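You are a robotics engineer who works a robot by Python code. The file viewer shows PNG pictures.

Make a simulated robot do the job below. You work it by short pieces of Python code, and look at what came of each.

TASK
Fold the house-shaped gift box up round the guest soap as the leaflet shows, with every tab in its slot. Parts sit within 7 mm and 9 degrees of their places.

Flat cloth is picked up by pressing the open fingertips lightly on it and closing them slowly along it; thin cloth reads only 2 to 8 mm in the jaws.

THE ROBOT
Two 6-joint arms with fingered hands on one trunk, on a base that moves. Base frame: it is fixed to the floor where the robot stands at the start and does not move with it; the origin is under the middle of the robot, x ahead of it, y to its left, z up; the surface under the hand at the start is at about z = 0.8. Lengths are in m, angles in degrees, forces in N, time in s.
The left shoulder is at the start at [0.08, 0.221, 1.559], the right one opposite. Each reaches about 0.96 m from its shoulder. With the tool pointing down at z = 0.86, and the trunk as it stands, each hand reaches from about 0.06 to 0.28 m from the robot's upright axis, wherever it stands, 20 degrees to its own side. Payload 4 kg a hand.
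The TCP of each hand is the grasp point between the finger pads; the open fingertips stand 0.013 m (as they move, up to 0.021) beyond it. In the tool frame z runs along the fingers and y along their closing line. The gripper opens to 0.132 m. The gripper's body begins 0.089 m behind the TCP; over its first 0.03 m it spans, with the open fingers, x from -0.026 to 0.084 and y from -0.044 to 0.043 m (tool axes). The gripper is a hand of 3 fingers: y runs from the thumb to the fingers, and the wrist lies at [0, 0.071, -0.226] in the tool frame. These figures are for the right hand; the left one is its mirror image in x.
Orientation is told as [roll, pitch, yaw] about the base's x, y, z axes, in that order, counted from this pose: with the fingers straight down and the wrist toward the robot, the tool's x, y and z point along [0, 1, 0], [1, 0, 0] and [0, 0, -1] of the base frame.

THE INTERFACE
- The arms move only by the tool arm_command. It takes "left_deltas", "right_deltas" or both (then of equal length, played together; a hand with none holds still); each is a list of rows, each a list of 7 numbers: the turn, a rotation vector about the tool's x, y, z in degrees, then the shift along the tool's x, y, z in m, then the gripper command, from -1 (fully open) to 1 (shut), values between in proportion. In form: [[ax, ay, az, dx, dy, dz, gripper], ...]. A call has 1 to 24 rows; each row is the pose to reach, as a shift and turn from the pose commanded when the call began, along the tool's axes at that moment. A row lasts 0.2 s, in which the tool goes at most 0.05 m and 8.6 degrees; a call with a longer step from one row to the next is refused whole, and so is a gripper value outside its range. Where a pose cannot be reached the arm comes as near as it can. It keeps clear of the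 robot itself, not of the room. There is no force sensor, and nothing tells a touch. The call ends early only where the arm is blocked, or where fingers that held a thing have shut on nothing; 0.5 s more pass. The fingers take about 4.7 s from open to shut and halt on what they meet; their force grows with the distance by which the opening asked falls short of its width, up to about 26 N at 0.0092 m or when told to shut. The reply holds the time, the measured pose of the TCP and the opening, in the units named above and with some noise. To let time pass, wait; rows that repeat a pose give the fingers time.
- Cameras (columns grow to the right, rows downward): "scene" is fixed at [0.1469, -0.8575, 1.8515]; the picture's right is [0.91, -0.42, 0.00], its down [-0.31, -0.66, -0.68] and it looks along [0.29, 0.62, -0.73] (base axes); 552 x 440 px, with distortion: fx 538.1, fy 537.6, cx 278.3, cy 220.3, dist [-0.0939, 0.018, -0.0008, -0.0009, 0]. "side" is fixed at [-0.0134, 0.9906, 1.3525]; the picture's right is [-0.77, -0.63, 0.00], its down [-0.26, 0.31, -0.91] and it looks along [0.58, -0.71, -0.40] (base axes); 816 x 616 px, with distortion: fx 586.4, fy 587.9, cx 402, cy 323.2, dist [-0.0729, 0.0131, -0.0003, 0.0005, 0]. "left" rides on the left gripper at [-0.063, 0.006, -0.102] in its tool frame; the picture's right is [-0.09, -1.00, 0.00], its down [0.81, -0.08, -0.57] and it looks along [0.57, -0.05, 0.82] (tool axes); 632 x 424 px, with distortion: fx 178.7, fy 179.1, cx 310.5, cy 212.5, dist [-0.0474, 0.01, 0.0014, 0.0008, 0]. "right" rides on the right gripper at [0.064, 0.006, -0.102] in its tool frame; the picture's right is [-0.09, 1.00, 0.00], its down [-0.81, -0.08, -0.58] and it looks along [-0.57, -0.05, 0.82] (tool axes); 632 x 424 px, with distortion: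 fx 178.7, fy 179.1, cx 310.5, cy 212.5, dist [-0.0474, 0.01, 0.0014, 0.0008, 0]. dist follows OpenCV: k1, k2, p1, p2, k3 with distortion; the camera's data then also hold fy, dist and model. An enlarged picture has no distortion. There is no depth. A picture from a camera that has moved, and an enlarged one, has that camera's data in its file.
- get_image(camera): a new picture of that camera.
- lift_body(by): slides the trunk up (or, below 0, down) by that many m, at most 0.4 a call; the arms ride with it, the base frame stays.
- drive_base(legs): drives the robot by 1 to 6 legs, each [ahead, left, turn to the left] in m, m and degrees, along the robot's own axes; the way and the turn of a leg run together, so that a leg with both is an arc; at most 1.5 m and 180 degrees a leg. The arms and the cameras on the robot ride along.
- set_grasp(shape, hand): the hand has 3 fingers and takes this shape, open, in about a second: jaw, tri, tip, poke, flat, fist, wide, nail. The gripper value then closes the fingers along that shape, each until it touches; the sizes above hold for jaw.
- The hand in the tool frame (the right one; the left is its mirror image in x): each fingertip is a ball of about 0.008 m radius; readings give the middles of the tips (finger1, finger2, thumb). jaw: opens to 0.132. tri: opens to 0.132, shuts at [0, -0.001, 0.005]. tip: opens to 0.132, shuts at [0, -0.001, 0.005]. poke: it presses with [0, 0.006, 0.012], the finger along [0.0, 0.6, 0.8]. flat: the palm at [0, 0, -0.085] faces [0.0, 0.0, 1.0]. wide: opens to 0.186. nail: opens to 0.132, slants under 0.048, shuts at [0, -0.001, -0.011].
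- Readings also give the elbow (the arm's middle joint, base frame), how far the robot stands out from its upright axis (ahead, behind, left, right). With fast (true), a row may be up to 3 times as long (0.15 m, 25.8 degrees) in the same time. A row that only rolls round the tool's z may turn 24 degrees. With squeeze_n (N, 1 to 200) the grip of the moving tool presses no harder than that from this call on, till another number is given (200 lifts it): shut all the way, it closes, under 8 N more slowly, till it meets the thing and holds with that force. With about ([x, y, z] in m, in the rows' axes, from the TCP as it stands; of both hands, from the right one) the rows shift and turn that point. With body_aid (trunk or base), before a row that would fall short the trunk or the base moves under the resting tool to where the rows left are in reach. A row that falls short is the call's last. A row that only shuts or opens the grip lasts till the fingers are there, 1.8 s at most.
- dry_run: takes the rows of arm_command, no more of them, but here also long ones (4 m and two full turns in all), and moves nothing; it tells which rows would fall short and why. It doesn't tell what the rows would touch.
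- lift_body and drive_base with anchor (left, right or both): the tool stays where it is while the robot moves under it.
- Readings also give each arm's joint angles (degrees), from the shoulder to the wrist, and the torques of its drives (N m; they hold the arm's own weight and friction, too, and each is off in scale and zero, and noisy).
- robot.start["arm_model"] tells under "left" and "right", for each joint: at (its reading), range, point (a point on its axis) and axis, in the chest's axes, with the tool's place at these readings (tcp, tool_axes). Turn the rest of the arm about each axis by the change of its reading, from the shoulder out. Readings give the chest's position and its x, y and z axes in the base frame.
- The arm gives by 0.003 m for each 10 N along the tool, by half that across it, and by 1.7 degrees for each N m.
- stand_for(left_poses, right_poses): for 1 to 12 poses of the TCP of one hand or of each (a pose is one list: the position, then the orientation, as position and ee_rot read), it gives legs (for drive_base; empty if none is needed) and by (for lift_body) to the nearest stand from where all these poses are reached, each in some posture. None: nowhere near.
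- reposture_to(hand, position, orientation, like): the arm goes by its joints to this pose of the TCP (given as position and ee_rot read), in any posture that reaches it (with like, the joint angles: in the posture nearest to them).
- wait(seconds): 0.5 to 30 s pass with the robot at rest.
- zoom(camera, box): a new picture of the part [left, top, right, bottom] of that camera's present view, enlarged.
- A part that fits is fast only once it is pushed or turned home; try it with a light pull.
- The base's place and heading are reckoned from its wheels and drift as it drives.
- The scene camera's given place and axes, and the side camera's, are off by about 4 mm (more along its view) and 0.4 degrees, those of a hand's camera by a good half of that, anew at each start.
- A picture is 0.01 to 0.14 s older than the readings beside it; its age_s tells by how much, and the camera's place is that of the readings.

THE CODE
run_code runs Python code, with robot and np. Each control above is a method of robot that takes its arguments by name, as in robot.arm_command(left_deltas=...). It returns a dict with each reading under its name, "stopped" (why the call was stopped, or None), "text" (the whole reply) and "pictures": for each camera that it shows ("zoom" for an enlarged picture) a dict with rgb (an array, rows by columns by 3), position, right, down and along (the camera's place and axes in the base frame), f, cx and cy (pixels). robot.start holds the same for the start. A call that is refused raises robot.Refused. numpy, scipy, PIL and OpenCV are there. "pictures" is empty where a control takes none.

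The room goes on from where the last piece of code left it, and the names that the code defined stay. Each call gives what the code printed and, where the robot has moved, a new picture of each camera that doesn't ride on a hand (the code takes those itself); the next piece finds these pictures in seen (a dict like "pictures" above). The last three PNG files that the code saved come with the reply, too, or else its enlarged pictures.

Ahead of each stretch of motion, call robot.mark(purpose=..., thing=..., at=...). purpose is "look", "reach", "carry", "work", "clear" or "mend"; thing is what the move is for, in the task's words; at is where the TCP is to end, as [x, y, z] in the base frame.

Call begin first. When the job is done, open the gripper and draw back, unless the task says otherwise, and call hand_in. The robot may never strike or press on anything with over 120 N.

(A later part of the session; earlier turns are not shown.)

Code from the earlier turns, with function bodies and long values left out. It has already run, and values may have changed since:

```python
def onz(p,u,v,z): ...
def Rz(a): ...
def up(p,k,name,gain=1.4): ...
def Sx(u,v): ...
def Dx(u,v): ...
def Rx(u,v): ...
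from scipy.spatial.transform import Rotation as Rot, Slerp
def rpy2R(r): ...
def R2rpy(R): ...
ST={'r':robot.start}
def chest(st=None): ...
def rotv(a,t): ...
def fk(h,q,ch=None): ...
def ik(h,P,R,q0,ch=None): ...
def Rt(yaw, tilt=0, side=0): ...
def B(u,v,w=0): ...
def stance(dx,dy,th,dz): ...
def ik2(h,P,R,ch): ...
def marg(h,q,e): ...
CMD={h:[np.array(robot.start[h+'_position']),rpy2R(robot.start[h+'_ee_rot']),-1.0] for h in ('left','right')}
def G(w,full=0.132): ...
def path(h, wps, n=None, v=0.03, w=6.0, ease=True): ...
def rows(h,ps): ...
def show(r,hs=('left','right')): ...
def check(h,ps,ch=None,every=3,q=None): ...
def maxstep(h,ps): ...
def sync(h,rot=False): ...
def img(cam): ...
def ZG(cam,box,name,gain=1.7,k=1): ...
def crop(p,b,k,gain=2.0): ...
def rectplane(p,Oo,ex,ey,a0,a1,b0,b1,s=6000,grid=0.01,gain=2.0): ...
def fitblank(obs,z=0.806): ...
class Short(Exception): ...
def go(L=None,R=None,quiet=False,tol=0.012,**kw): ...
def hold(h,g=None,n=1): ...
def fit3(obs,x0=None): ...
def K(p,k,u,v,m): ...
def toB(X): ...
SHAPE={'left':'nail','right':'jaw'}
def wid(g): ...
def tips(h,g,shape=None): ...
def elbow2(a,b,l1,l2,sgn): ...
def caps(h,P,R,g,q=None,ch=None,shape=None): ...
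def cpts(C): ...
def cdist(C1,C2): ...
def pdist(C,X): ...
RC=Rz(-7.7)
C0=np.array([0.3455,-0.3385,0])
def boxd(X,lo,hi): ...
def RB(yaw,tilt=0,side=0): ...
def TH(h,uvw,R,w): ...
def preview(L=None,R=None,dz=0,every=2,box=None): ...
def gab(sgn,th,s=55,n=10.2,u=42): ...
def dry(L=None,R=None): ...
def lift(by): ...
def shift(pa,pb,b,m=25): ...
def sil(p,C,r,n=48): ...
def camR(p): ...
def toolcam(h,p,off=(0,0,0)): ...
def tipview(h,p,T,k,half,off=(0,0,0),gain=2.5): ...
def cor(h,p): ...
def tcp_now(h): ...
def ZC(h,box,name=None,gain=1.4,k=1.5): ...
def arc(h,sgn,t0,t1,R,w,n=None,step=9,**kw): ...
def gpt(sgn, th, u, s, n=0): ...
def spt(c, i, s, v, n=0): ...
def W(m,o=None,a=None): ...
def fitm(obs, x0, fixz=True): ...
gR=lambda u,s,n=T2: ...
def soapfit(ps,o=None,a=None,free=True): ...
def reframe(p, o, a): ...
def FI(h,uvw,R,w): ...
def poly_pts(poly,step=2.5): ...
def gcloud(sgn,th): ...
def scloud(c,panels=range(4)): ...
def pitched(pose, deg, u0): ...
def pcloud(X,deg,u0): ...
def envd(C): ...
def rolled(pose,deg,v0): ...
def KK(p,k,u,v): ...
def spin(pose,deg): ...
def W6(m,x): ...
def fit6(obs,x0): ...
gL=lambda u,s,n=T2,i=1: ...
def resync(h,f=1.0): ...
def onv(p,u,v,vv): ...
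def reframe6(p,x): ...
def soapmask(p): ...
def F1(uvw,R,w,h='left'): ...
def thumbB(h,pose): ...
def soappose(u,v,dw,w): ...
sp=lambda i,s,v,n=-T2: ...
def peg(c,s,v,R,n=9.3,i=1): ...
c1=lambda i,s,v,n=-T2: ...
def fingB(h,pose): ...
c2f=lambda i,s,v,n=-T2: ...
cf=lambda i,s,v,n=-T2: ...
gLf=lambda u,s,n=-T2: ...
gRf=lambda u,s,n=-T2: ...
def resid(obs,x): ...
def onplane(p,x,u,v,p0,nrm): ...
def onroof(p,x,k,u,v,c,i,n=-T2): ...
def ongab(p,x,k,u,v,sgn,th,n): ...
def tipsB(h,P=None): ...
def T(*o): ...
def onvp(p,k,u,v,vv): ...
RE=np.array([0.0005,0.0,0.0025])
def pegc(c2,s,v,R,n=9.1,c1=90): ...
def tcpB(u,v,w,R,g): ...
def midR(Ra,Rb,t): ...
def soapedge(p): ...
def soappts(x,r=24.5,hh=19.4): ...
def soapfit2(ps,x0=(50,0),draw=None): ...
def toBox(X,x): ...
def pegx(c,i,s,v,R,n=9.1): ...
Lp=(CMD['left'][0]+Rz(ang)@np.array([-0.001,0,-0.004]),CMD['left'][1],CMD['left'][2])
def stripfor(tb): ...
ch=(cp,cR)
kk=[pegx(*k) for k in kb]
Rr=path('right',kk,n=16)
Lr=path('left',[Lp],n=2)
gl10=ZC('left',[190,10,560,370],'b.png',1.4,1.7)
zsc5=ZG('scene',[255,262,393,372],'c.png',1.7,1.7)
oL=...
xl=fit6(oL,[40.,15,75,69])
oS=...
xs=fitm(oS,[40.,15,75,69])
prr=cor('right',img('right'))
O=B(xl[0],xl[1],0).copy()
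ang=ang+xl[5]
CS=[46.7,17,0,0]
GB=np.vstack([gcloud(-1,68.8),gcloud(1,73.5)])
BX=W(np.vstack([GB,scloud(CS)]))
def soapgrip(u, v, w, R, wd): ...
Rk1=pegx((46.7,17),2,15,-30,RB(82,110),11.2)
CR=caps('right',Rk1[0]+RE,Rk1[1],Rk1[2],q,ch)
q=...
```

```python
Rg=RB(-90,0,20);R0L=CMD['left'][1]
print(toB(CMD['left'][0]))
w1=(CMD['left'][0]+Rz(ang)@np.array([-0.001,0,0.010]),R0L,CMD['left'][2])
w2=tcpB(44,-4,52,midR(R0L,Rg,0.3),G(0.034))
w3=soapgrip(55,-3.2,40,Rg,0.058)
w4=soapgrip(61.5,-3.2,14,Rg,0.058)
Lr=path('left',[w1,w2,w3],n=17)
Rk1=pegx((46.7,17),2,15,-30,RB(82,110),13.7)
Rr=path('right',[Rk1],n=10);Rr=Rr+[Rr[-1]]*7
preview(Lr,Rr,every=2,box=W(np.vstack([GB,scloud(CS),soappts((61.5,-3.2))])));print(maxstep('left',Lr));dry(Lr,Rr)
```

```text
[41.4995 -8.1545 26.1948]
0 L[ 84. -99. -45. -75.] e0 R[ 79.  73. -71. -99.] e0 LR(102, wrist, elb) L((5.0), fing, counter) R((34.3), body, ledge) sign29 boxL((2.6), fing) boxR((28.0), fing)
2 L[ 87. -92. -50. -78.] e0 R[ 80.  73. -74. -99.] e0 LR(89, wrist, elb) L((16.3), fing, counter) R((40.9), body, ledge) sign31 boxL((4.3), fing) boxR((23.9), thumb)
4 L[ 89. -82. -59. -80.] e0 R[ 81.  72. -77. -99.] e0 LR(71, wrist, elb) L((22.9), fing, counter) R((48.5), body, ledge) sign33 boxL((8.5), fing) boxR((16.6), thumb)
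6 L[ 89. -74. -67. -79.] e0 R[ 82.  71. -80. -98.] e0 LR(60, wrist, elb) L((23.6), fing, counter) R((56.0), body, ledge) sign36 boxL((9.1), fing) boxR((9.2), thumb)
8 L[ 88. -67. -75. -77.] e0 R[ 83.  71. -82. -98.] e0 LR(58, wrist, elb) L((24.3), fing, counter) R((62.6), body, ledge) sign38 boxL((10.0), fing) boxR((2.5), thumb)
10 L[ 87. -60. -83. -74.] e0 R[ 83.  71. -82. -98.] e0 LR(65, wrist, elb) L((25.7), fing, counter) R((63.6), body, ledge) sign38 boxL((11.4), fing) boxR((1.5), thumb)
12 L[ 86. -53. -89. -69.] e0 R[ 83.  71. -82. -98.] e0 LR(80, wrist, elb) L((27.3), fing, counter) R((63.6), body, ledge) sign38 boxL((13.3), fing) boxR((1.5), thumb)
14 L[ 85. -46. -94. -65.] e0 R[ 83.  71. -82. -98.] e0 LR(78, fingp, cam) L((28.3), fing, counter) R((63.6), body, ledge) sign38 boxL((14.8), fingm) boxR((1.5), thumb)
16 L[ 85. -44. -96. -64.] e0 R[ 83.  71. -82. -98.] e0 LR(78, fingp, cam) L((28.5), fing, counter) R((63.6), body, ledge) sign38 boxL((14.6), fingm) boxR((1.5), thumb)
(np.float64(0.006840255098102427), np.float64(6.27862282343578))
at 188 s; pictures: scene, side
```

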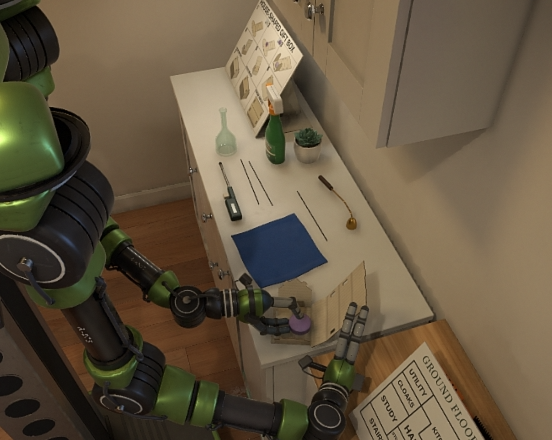

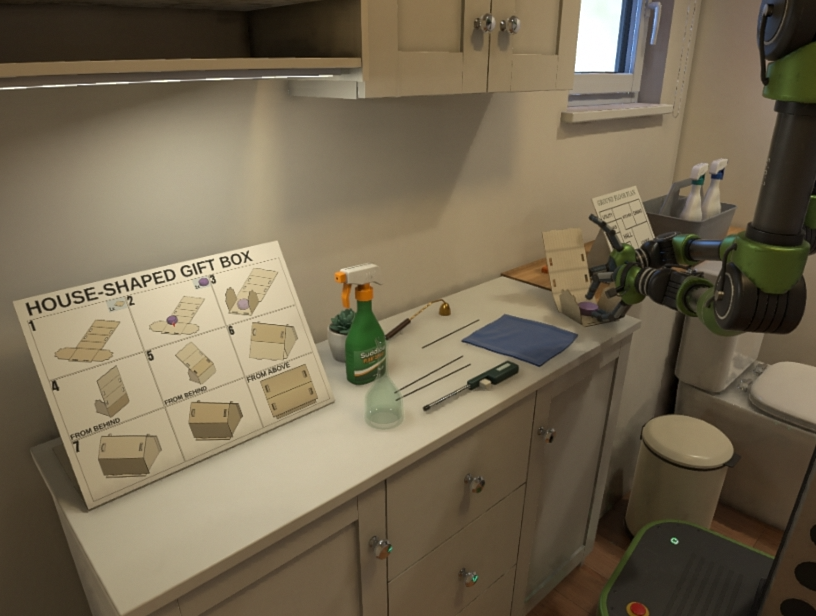

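```python
def chain(h,*segs):
    sv=CMD[h];out=[]
    for wps,n,ease in segs:
        out+=path(h,wps,n=n,ease=ease);CMD[h]=list(out[-1])
    CMD[h]=sv;return out
Lr=chain('left',([w1],2,False),([w2,w3],16,False))
Rr=path('right',[Rk1],n=10);Rr=Rr+[Rr[-1]]*8
robot.mark(purpose='mend',thing='guest soap',at=w4[0].tolist())
go(Lr,Rr)
print(tipsB('left'),tipsB('right')[2])
zs25=ZG('side',[510,205,666,338],'a.png',1.7,1)
gl11=ZC('left',[130,20,500,330],'b.png',1.5,1.7)
prr=cor('right',img('right'));up(prr,1.7,'c.png')
```

```text
NOTE ["left joints allow a turn about the tool's z of: [100.0, -50.0]", "right joints allow a turn about the tool's z of: [50.0, -60.0]"]
left [0.4553, -0.2854, 0.8476] [20.2, -0.2, -119.2] w 0.0572 err mm [-0.7 -1.5  0.5] deg 0.29 
   q [-53.5, 11.2, 0.0, 85.0, -44.1, -95.6, -63.1] tq [0.65, 8.99, -0.95, 6.35, -0.54, 0.01, 0.07] 
   tips [[-0.0123, 0.0358, 0.0049], [0.0118, 0.0359, 0.0051], [-0.0007, -0.0383, 0.0044]]
right [0.5207, -0.3854, 0.9591] [179.5, -69.9, -126.8] w 0.1307 err mm [ 0.9 -0.5  0.9] deg 0.2 
   q [32.8, -2.7, 0.0, 82.8, 71.1, -82.4, -97.7] tq [0.52, 6.53, -0.94, 7.97, 0.91, -0.19, 0.04] 
   tips [[0.0122, 0.0741, 0.005], [-0.0118, 0.0736, 0.0057], [0.0, -0.0746, 0.0041]]
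t 192.5 stopped None chest [0.0016, -0.1656, 1.4204]
[[ 43.7 -39.8  36.1]
 [ 66.4 -39.8  44.2]
 [ 54.4  34.3  40.3]] [163.4 -30.   87.7]
at 192 s; pictures: scene, side, a.png, b.png, c.png
```

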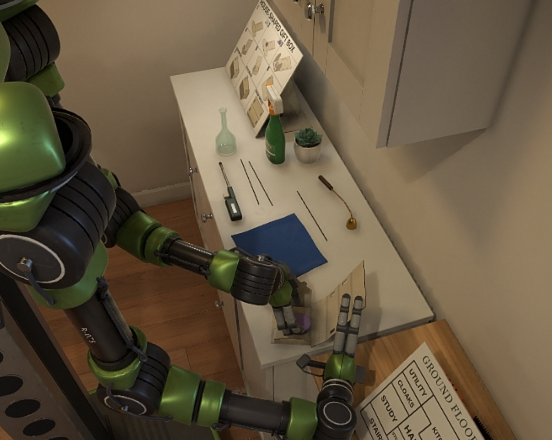

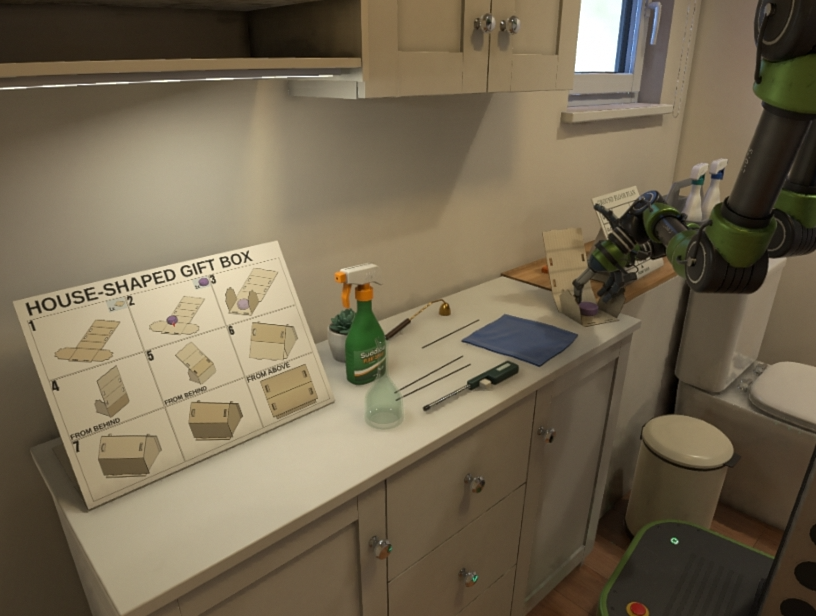

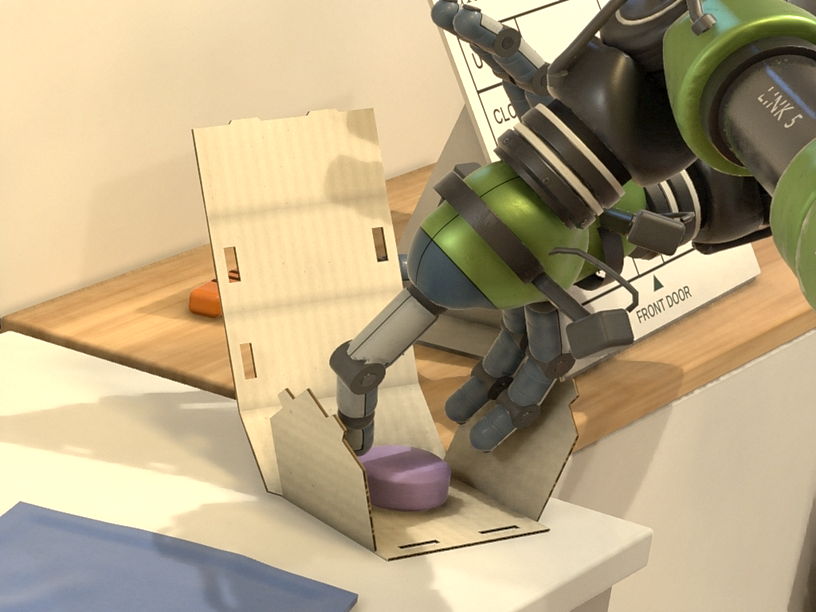

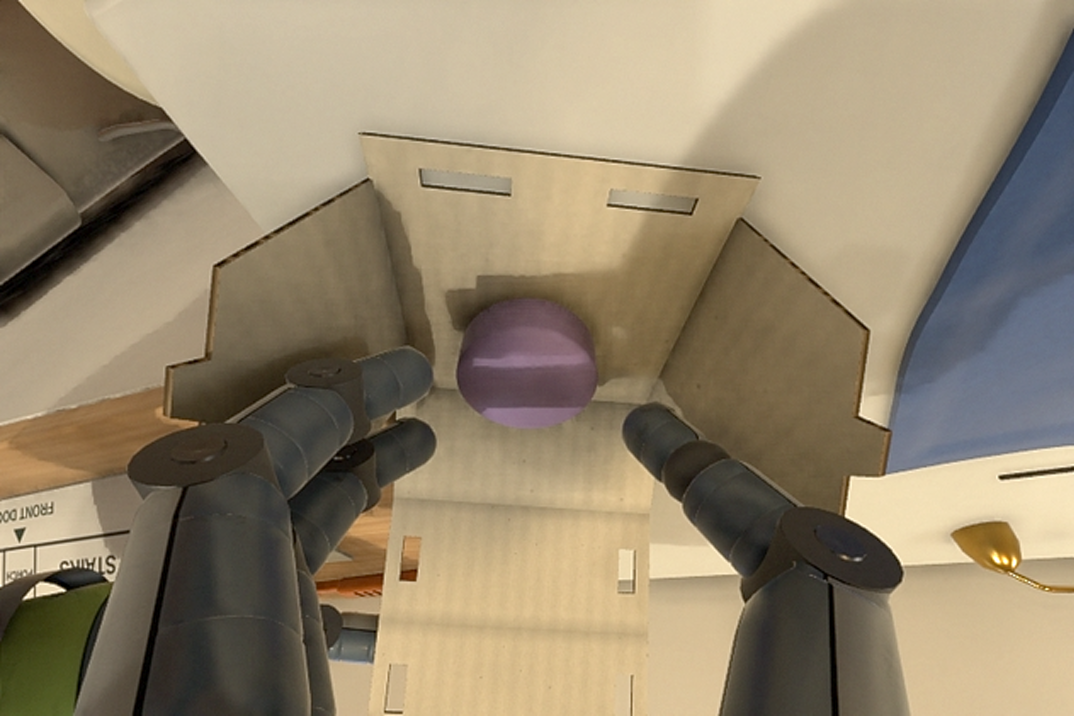

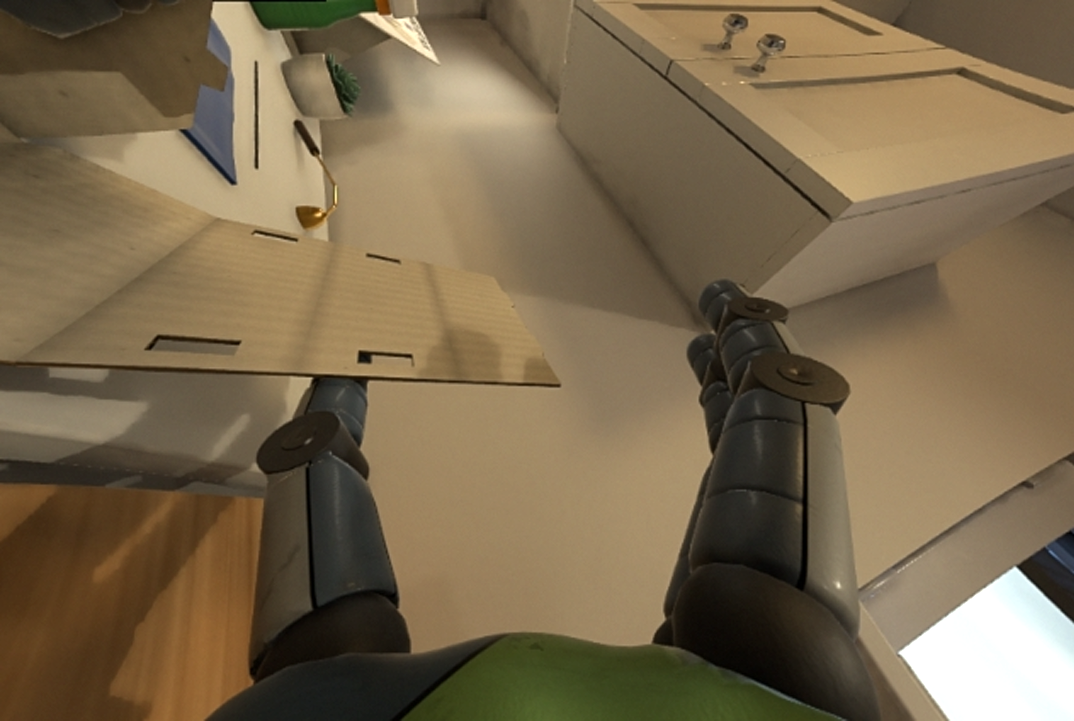

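```python
oL=[K(gl11,1.7,760,179,(0,50,0)),K(gl11,1.7,359,134,(0,-50,0)),K(gl11,1.7,465,182,(7.75,-25,0)),K(gl11,1.7,652,202,(7.75,25,0)),K(gl11,1.7,372,180,(9.2,-49.3,0)),K(gl11,1.7,739,219,(9.2,49.3,0)),K(gl11,1.7,646,403,(85.8,49.3,0)),
 K(gl11,1.7,410,559,cf(1,26,-47.7)),K(gl11,1.7,627,572,cf(1,26,47.7)),K(gl11,1.7,395,690,cf(2,26,-47.7)),K(gl11,1.7,393,498,cf(1,0,-57.6)),K(gl11,1.7,650,515,cf(1,0,57.6)),
 K(gl11,1.7,864,331,gLf(9.2,48.5)),K(gl11,1.7,219,266,gRf(9.2,48.5)),K(gl11,1.7,886,431,gLf(20.3,67)),K(gl11,1.7,174,367,gRf(20.3,67))]
xl=fit6(oL,[46.,17,75,69]);resid(oL,xl);xm=fitm(oL,[46.,17,75,69])
print(soapfit([reframe6(gl11,xl)]),soapfit([reframe6(gl11,xl)],free=False),soapfit([gl11],free=False))
print(toB(tcp_now('left'))-toB(CMD['left'][0]))
```

```text
dO [-0.4 -0.5 -0.1] roll,pitch,yaw [-0.1 -0.4  0.3] par [46.9 17.3 73.2 69.1] res 1.0
[-0.3  0.3] [0.6 0.6] [0.1 0.1] [0.4 0.1] [ 0.1 -1. ] [-0.6 -1. ] [0.  0.2] [-0.4  0.2] [0.  0.4] [-0.2 -0.3] [ 0.2 -0.5] [-0.  -0.2] [-0.  -0.7] [0.6 0.1] [0.  0.5] [-0.8  0.7] 
dO [-0.4 -0.5 -0.1] ang -28.87 par [48.6 15.6 72.7 68.7] res 1.1
(array([62.7, -4.2, 23.8, 20.3]), np.float64(1.3)) (array([63.6, -4.1]), np.float64(1.6)) (array([63.3, -4.2]), np.float64(1.5))
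[-1.2771 -1.2938  0.7954]
at 192 s; pictures: none, as the robot has not moved
```

```python
w4=soapgrip(63.3,-3.3,13.8,Rg,0.058)
Lr=path('left',[soapgrip(62.5,-3.3,28,Rg,0.058),w4],n=5)
Lr+=[(w4[0],w4[1],1.0)]
go(L=Lr,squeeze_n=10)
print(tipsB('left'))
gl12=ZC('left',[130,20,500,330],'b.png',1.5,1.7)
zs26=ZG('side',[540,255,650,338],'a.png',1.7,1)
```

```text
NOTE ["left joints allow a turn about the tool's z of: [100.0, -250.0]"]
left [0.4642, -0.2888, 0.8219] [20.2, -0.2, -119.2] w 0.0441 err mm [ 1.  -0.8  1. ] deg 0.29 
   q [-52.9, 12.6, 0.0, 78.8, -43.9, -91.8, -60.3] tq [0.68, 9.62, -1.27, 6.96, -0.54, 0.08, 0.24] 
   tips [[-0.0123, 0.0299, 0.0042], [0.0111, 0.0299, 0.0049], [-0.0002, -0.0299, 0.004]]
t 195.0 stopped None chest [0.0017, -0.1656, 1.4203]
[[ 52.9 -32.5  11. ]
 [ 75.1 -32.5  18.4]
 [ 64.1  27.3  15.2]]
at 195 s; pictures: scene, side, b.png, a.png
```

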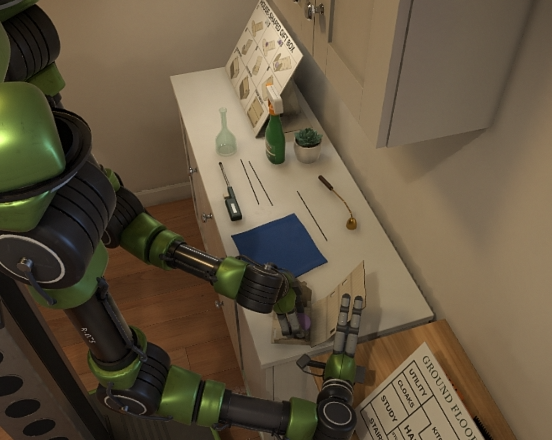

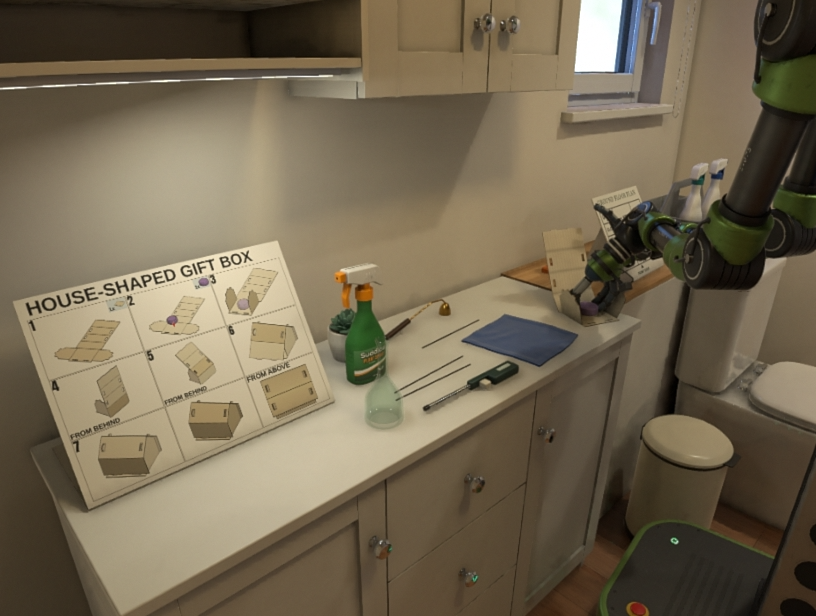

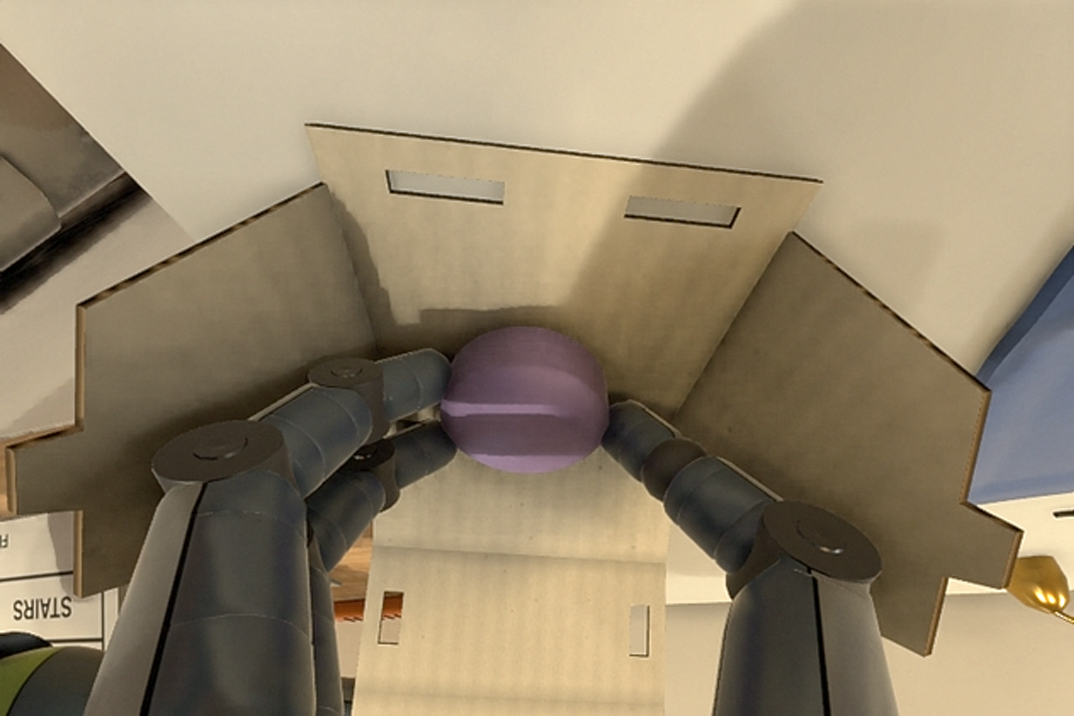

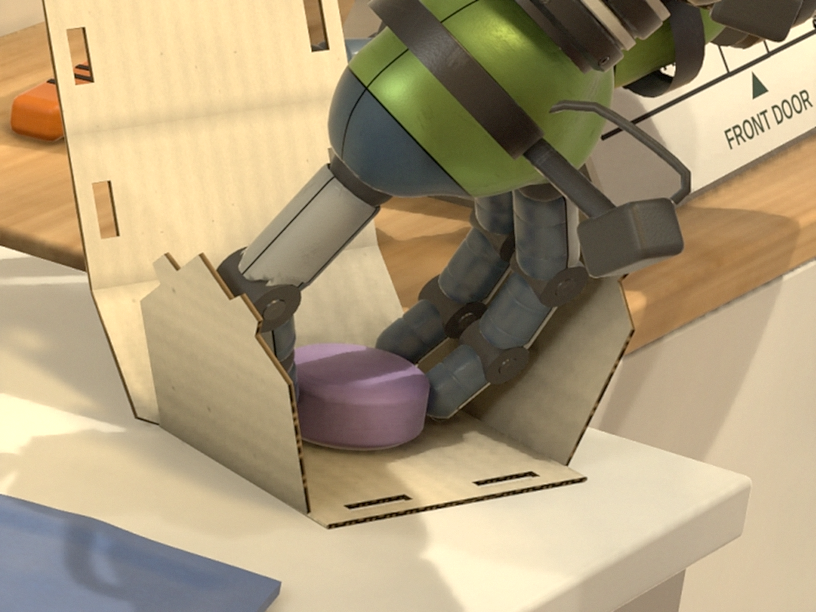

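```python
def floorobs(p,k,FL,FR,sR,sL,hR,hL): return [K(p,k,*FL,(0,50,0)),K(p,k,*FR,(0,-50,0)),K(p,k,*sR,(7.75,-25,0)),K(p,k,*sL,(7.75,25,0)),K(p,k,*hR,(9.2,-49.3,0)),K(p,k,*hL,(9.2,49.3,0))]
oL=floorobs(gl12,1.7,(822,184),(305,126),(445,186),(682,212),(327,184),(791,234))+[K(gl12,1.7,391,618,cf(1,26,-47.7)),K(gl12,1.7,640,631,cf(1,26,47.7)),K(gl12,1.7,985,392,gLf(9.2,48.5)),K(gl12,1.7,87,307,gRf(9.2,48.5))]
xm=fitm(oL,[46.,17,75,69]);sf_=soapfit([reframe(gl12,xm[:3]/1000,xm[3])],free=False);print(sf_,soapfit([reframe(gl12,xm[:3]/1000,xm[3])]))
d=np.array([47.7-sf_[0][0],0-sf_[0][1],0]);print(d)
assert abs(d[0]+15.5)<2.5 and abs(d[1]-3.5)<2.5
P0=CMD['left'][0];D=Rz(ang)@d/1000
robot.mark(purpose='mend',thing='guest soap',at=(P0+D).tolist())
Lr=[(P0+[0,0,.002],Rg,1.),(P0+.08*D+[0,0,.0035],Rg,1.),(P0+.5*D+[0,0,.0035],Rg,1.),(P0+.92*D+[0,0,.0035],Rg,1.),(P0+D+[0,0,.002],Rg,1.),(P0+D+[0,0,.0002],Rg,1.)]
go(L=Lr)
gl13=ZC('left',[130,20,500,330],'b.png',1.5,1.7)
zs27=ZG('side',[540,255,650,338],'a.png',1.7,1)
```

```text
dO [ 0.6 -0.6 -0.3] ang -28.89 par [47.1 16.4 72.9 68.3] res 1.6
(array([64., -4.]), np.float64(3.0)) (array([62.7, -4. , 23.6, 20.8]), np.float64(2.8))
[-16.3   4.    0. ]
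NOTE ["left joints allow a turn about the tool's z of: [100.0, -250.0]"]
left [0.4515, -0.2761, 0.8221] [20.2, -0.2, -119.3] w 0.0441 err mm [0.6 0.5 1. ] deg 0.29 
   q [-53.2, 10.0, 0.0, 82.4, -43.9, -92.6, -60.7] tq [1.0, 9.22, -0.99, 6.33, -0.49, 0.18, 0.13] 
   tips [[-0.0123, 0.0299, 0.0042], [0.0111, 0.0299, 0.0049], [-0.0002, -0.0299, 0.004]]
t 196.7 stopped None chest [0.0016, -0.1656, 1.4204]
at 197 s; pictures: scene, side, b.png, a.png
```

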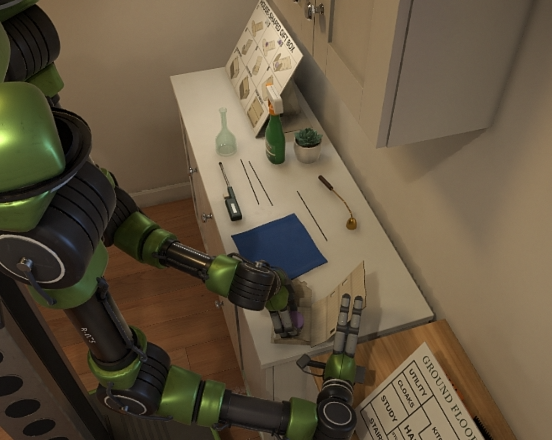

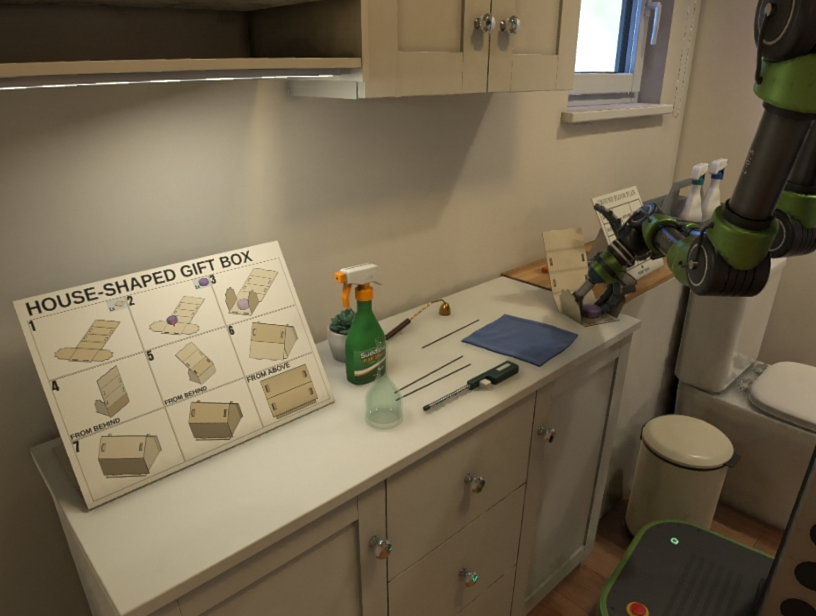

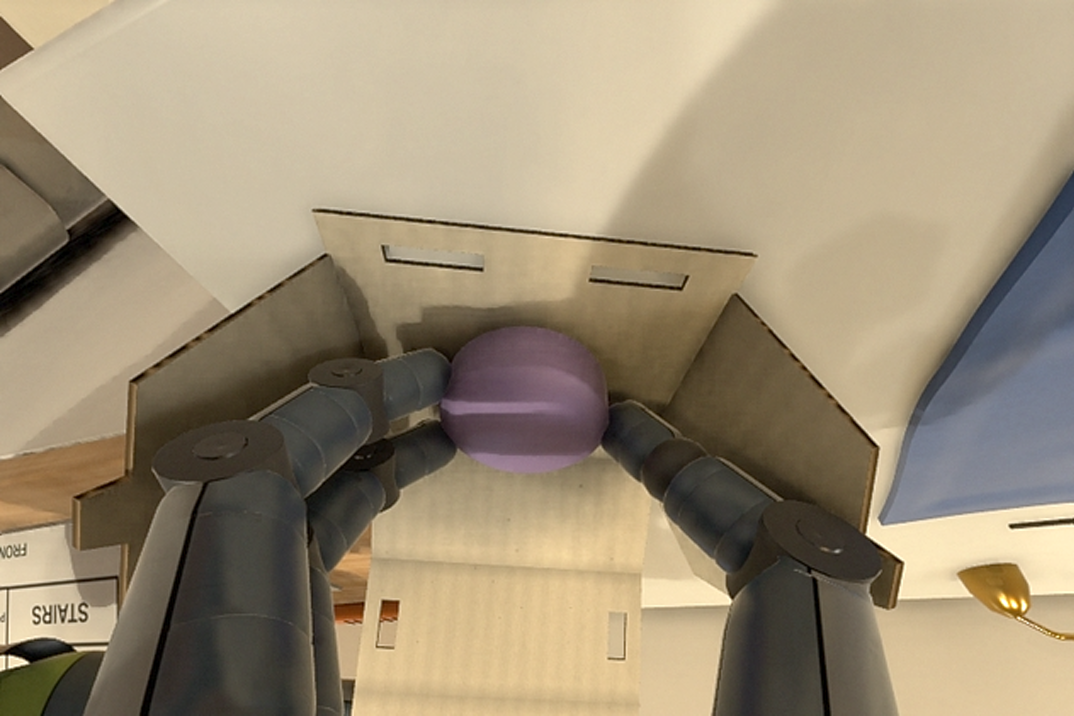

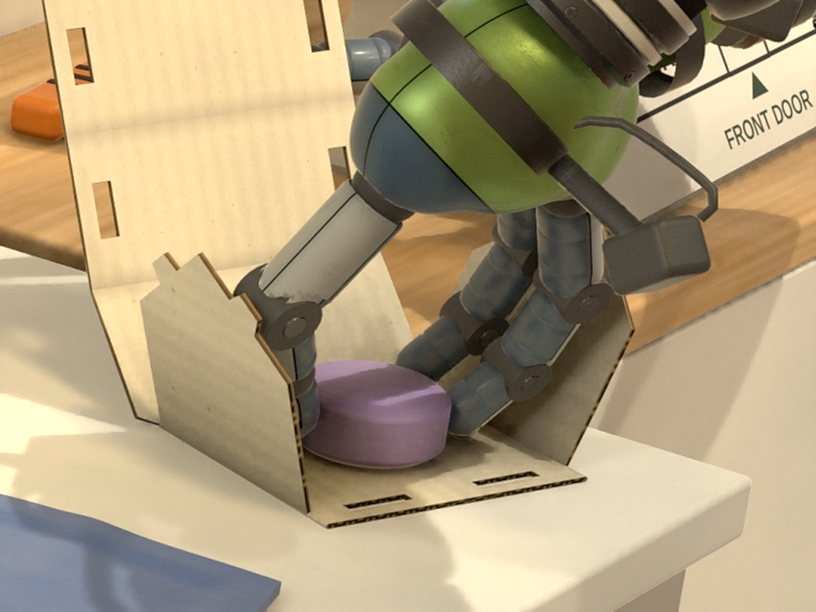

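```python
oL=floorobs(gl13,1.7,(757,258),(313,212),(433,257),(638,278),(331,256),(733,295))+[K(gl13,1.7,387,624,cf(1,26,-47.7)),K(gl13,1.7,617,636,cf(1,26,47.7)),K(gl13,1.7,873,448,gLf(9.2,48.5)),K(gl13,1.7,137,383,gRf(9.2,48.5))]
xm=fitm(oL,[46.,17,75,69]);print(soapfit([reframe(gl13,xm[:3]/1000,xm[3])],free=False),soapfit([reframe(gl13,xm[:3]/1000,xm[3])]))
for uv in [(0,72),(125,0),(100,195)]:
    X=onz(gl13,*KK(gl13,1.7,*uv)[1:],0.8013);print(toB(X).round(1),((X-C0)@RC*1000).round(1))
Rs=RB(-90,0,77)
g58=G(0.058)
o1=(CMD['left'][0],Rg,g58)
o2=soapgrip(36,0.7,30,RB(-90,0,24),0.058)
o3=tcpB(0,0,40,RB(-90,0,45),g58)
o4=tcpB(-20,-1,29,Rs,g58)
Lr=[o1]+chain('left',([o1],1,False),([o2,o3,o4],13,True))[1:]
SB=W(np.vstack([GB,scloud(CS),soappts((47.5,0))]))
preview(Lr,None,every=1,box=SB)
for p_ in Lr[6:]+[tcpB(35,0,23,Rs,G(.1))]:
    C=caps('left',*p_);print(envd([c for c in C if c[0]=='cam'])[0],envd([c for c in C if c[0] in('body','neck','wrist')])[0])
preview([tcpB(35,0,23,Rs,G(.1))],[pegx((90,50,30),2,15,-20,RB(93,90))])
preview([tcpB(35,0,23,Rs,G(.1))],[pegx((90,38,2),2,15,-20,RB(96,105))])
print(maxstep('left',Lr));dry(L=Lr)
```

```text
dO [-1.6  0.1 -0.8] ang -28.92 par [46.4 19.  72.9 68. ] res 1.2
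(array([48. ,  0.2]), np.float64(2.1)) (array([46.9,  0.2, 23.8, 20.8]), np.float64(2.3))
[-19.3 -97.5  -1.5] [ -0.4   7.1 801.3]
[-30.3 -68.5  -1.5] [ -0.1  38.1 801.3]
[  0.2 -95.8  -1.5] [ 18.4   1.5 801.3]
0 L[ 82. -44. -93. -61.] e0 R[ 83.  71. -82. -97.] e0 LR(93, fingp, cam) L((2.5), fing, counter) R((63.6), body, ledge) sign38 boxL((0.1), thumbp) boxR((1.5), thumb)
1 L[ 84. -44. -93. -61.] e0 R[ 83.  71. -82. -97.] e0 LR(92, fingp, cam) L((7.5), fing, counter) R((63.6), body, ledge) sign38 boxL((1.4), thumbp) boxR((1.5), thumb)
2 L[ 89. -46. -93. -59.] e0 R[ 83.  71. -82. -97.] e0 LR(92, fingp, cam) L((17.9), fing, counter) R((63.6), body, ledge) sign38 boxL((8.1), thumb) boxR((1.5), thumb)
3 L[ 93. -48. -91. -55.] e0 R[ 83.  71. -82. -97.] e0 LR(89, wrist, elb) L((19.8), fing, counter) R((63.6), body, ledge) sign38 boxL((9.9), thumb) boxR((1.5), thumb)
4 L[ 95. -51. -88. -49.] e0 R[ 83.  71. -82. -97.] e0 LR(84, wrist, elb) L((20.9), fing, counter) R((63.6), body, ledge) sign38 boxL((11.5), thumb) boxR((1.5), thumb)
5 L[ 96. -54. -86. -42.] e0 R[ 83.  71. -82. -97.] e0 LR(81, wrist, elb) L((21.2), fing, counter) R((63.6), body, ledge) sign38 boxL((13.3), thumb) boxR((1.5), thumb)
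6 L[ 97. -57. -83. -35.] e0 R[ 83.  71. -82. -97.] e0 LR(80, wrist, elb) L((20.9), fing, counter) R((63.6), body, ledge) sign38 boxL((14.9), thumb) boxR((1.5), thumb)
7 L[ 96. -61. -81. -28.] e0 R[ 83.  71. -82. -97.] e0 LR(83, wrist, elb) L((20.1), fing, counter) R((63.6), body, ledge) sign38 boxL((16.9), thumb) boxR((1.5), thumb)
8 L[ 94. -66. -80. -20.] e0 R[ 83.  71. -82. -97.] e0 LR(88, wrist, elb) L((18.8), fing, counter) R((63.6), body, ledge) sign38 boxL((19.2), thumb) boxR((1.5), thumb)
9 L[ 91. -70. -79. -12.] e0 R[ 83.  71. -82. -97.] e0 LR(97, wrist, elb) L((17.0), fing, counter) R((63.6), body, ledge) sign38 boxL((21.4), thumb) boxR((1.5), thumb)
10 L[ 88. -75. -79.  -3.] e0 R[ 83.  71. -82. -97.] e0 LR(108, wrist, elb) L((14.6), fing, counter) R((63.6), body, ledge) sign38 boxL((23.2), thumb) boxR((1.5), thumb)
11 L[ 84. -79. -79.   5.] e0 R[ 83.  71. -82. -97.] e0 LR(120, wrist, elb) L((11.9), fing, counter) R((63.6), body, ledge) sign38 boxL((24.0), thumb) boxR((1.5), thumb)
12 L[ 80. -82. -80.  10.] e0 R[ 83.  71. -82. -97.] e0 LR(128, wrist, elb) L((9.9), fing, counter) R((63.6), body, ledge) sign38 boxL((23.9), fing) boxR((1.5), thumb)
13 L[ 79. -83. -80.  12.] e0 R[ 83.  71. -82. -97.] e0 LR(131, wrist, elb) L((9.2), fing, counter) R((63.6), body, ledge) sign38 boxL((23.6), fing) boxR((1.5), thumb)
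(np.float64(81.3), 'cam', 'counter') (np.float64(89.3), 'body', 'counter')
(np.float64(78.0), 'cam', 'counter') (np.float64(83.1), 'body', 'counter')
(np.float64(75.2), 'cam', 'counter') (np.float64(76.8), 'body', 'counter')
(np.float64(72.8), 'cam', 'counter') (np.float64(70.4), 'body', 'counter')
(np.float64(70.7), 'cam', 'counter') (np.float64(63.7), 'body', 'counter')
(np.float64(69.1), 'cam', 'counter') (np.float64(57.1), 'body', 'counter')
(np.float64(67.6), 'cam', 'counter') (np.float64(52.7), 'body', 'counter')
(np.float64(67.0), 'cam', 'counter') (np.float64(51.2), 'body', 'counter')
(np.float64(15.5), 'cam', 'counter') (np.float64(17.0), 'body', 'counter')
0 L[ 72. -86. -73.  12.] e0 R[112.  50. -91. -85.] e0 LR(45, fingm, thumb) L((3.2), fing, counter) R((83.8), thumb, counter) sign154
0 L[ 72. -86. -73.  12.] e0 R[ 98.  64. -95. -95.] e0 LR(58, fing, thumb) L((3.2), fing, counter) R((97.1), thumb, counter) sign118
(np.float64(0.01379009805558537), np.float64(5.480769230769237))
at 197 s; pictures: scene, side
```

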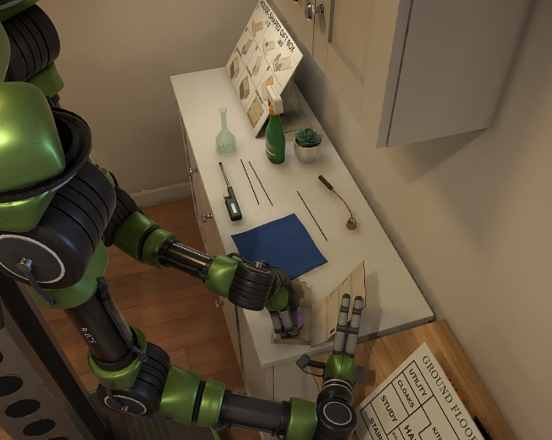

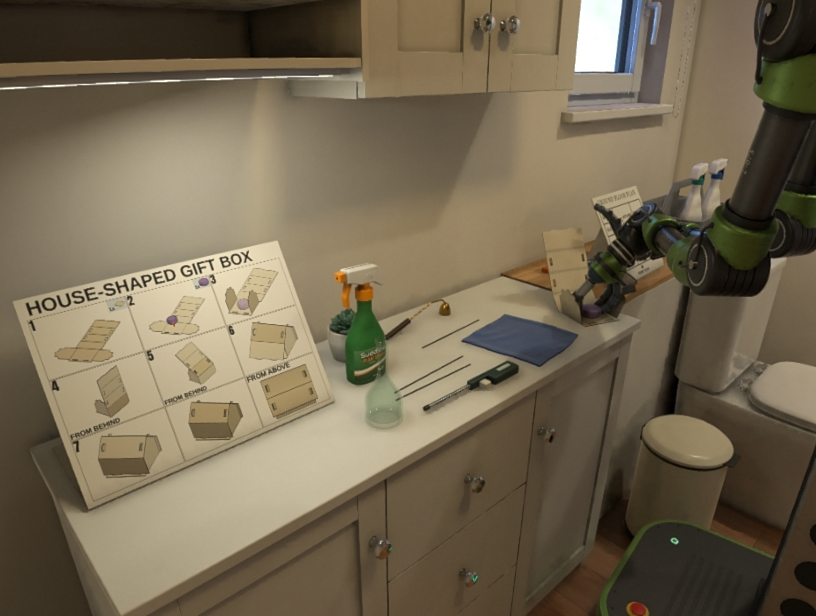

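```python
g53=G(0.053)
o1=(CMD['left'][0],Rg,g53)
o15=soapgrip(46,0.2,24,Rg,0.053)
o2=soapgrip(34,0,33,RB(-90,0,25),0.053)
o3=tcpB(0,0,42,RB(-90,0,45),G(0.066))
o4=tcpB(-20,-1,30,Rs,G(0.10))
Lr=chain('left',([o1],1,False),([o15],1,False),([o2,o3,o4],12,False))
robot.mark(purpose='reach',thing='gables of the gift box',at=B(35,0,24).tolist())
go(L=Lr)
r=robot.set_grasp(shape='wide',hand='left');ST['r']=r;SHAPE['left']='wide';CMD['left'][2]=-1.0
print(r['stopped'],r['left_gripper_width'],r['left_fingertips'],r['left_position'],CMD['left'][0]);print(tipsB('left'))
gl14=cor('left',img('left'));up(gl14,1.7,'b.png')
zs28=ZG('side',[540,255,690,358],'a.png',1.7,1)
zsc6=ZG('scene',[225,272,340,364],'c.png',1.7,1.7)
```

```text
NOTE ["left joints allow a turn about the tool's z of: [100.0, -220.0]"]
left [0.3924, -0.2468, 0.8334] [77.3, -0.2, -119.0] w 0.1003 err mm [-0.2  0.1  0.6] deg 0.44 
   q [-72.1, -10.3, 0.0, 78.6, -83.2, -80.6, 12.5] tq [0.34, 3.82, -0.79, 4.86, -0.81, -0.45, 0.26] 
   tips [[-0.0117, 0.0565, 0.0047], [0.0118, 0.0581, 0.0053], [-0.0001, -0.0584, 0.003]]
t 200.7 stopped None chest [0.0019, -0.1634, 1.4218]
None 0.1837 [[-0.0122, 0.1002, -0.0128], [0.0118, 0.101, -0.012], [-0.0008, -0.1019, -0.0144]] [0.3925, -0.2467, 0.8334] [ 0.3926 -0.2469  0.8328]
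[[ -34.9 -101.2   21.9]
 [ -28.8 -101.9   45.1]
 [ -34.8  101.    32.7]]
at 202 s; pictures: scene, side, b.png, a.png, c.png
```

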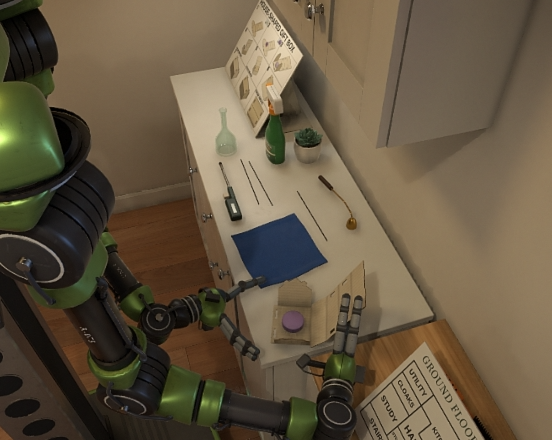

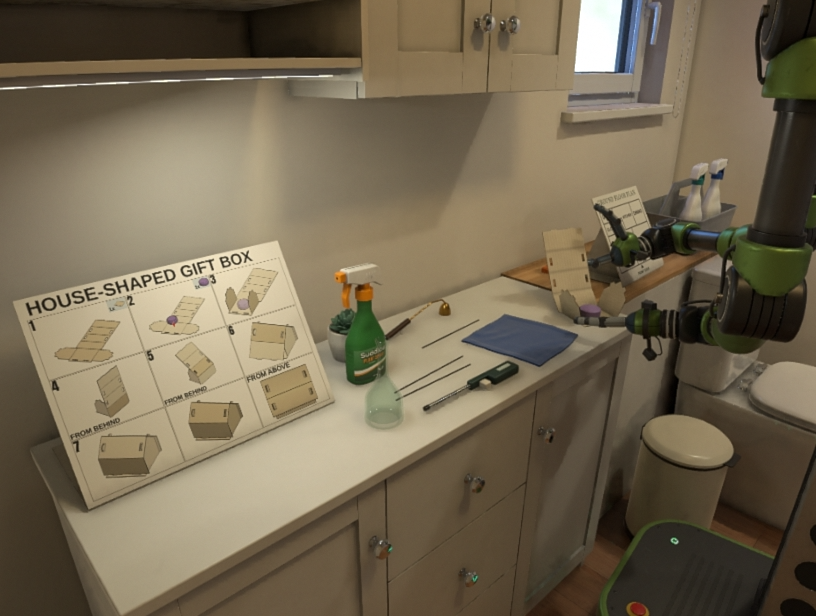

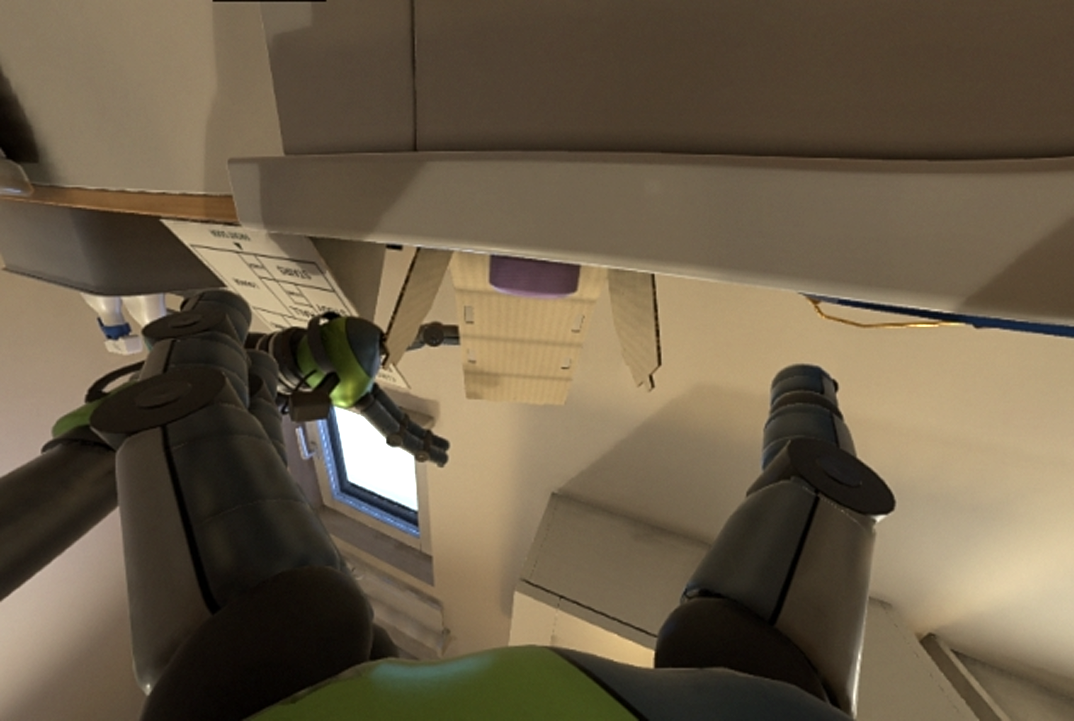

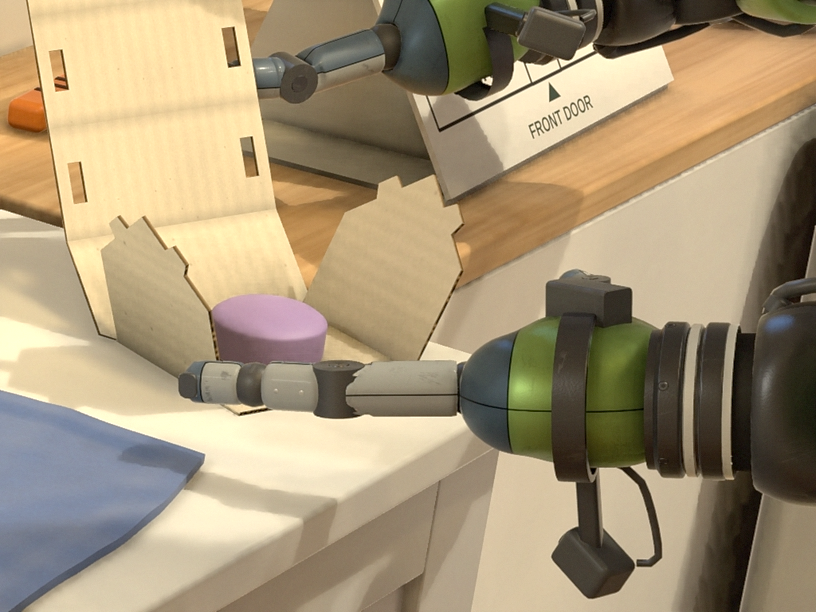

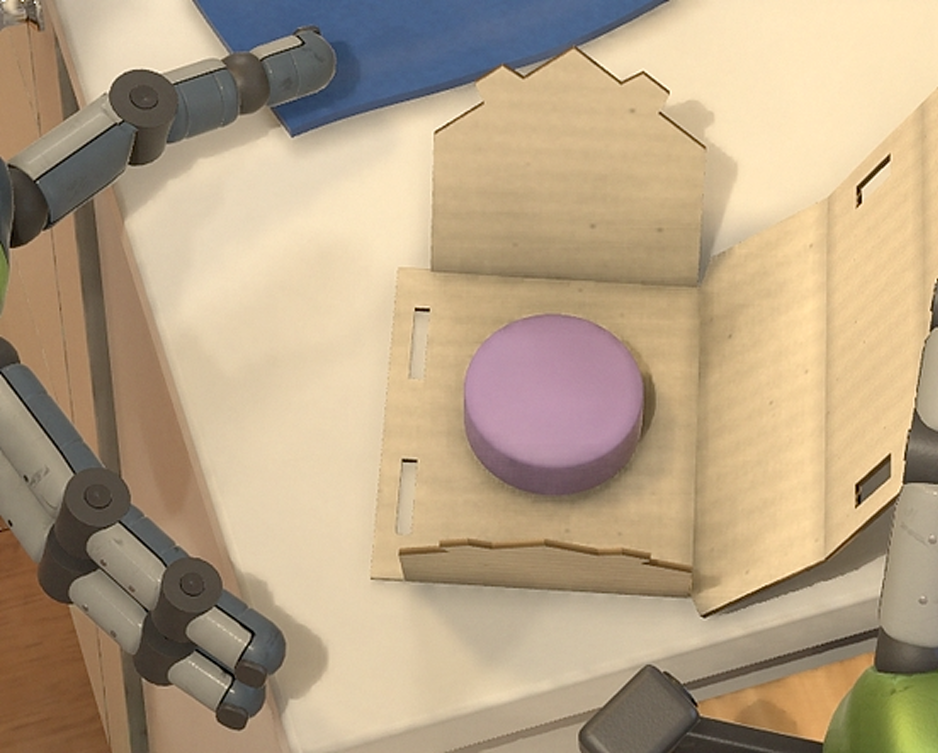

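```python
oS=floorobs(zsc6,1.7,(398,267),(371,577),(406,497),(419,344),(402,580),(432,270))+[K(zsc6,1.7,696,286,(85.8,49.3,0)),K(zsc6,1.7,691,597,(85.8,-50.7,0)),K(zsc6,1.7,576,49,gLf(47.5,80.5)),K(zsc6,1.7,435,135,gLf(9.2,48.5)),K(zsc6,1.7,705,149,gLf(85.8,48.5)),K(zsc6,1.7,400,549,gRf(9.2,48.5)),K(zsc6,1.7,873,479,cf(1,26,-47.7)),K(zsc6,1.7,873,181,cf(1,26,47.7)),K(zsc6,1.7,826,557,cf(1,0,-57.6))]
xs=fit6(oS,[46.,17,75,69]);print(soapfit([reframe6(zsc6,xs)]))
GW=lambda w:G(w,0.186)
s1=tcpB(35,-0.3,24,Rs,GW(0.176))
Lr=path('left',[s1],n=6)
Lr+=[(s1[0],Rs,GW(0.140)),(s1[0],Rs,GW(0.106))]
robot.mark(purpose='work',thing='gables of the gift box',at=s1[0].tolist())
go(L=Lr,squeeze_n=200)
print(tipsB('left'))
gl15=ZC('left',[150,100,480,320],'b.png',1.7,1.7)
zs29=ZG('side',[540,255,690,358],'a.png',1.7,1)
zsc7=ZG('scene',[235,272,340,364],'c.png',1.7,1.7)
```

```text
dO [ 0.9 -0.7  6.9] roll,pitch,yaw [-0.1  0.1  0.5] par [47.  18.4 72.  68.2] res 2.2
(array([46.3,  2. , 24.4, 18.7]), np.float64(1.4))
NOTE ["left joints allow a turn about the tool's z of: [100.0, -220.0]"]
left [0.4405, -0.2731, 0.8291] [77.4, -0.1, -119.1] w 0.0514 err mm [-0.4  0.   2.3] deg 0.44 
   q [-65.0, -3.8, 0.0, 71.3, -86.0, -73.9, 12.8] tq [0.63, 3.27, -0.79, 3.9, -0.19, -0.31, -0.08] 
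   tips [[-0.012, 0.0426, 0.0086], [0.0125, 0.0341, 0.0078], [-0.0003, -0.0329, 0.0057]]
t 205.1 stopped None chest [0.0019, -0.1636, 1.4218]
[[ 40.5 -43.1  12.8]
 [ 45.1 -34.5  36.9]
 [ 40.   32.5  24.7]]
at 205 s; pictures: scene, side, b.png, a.png, c.png
```

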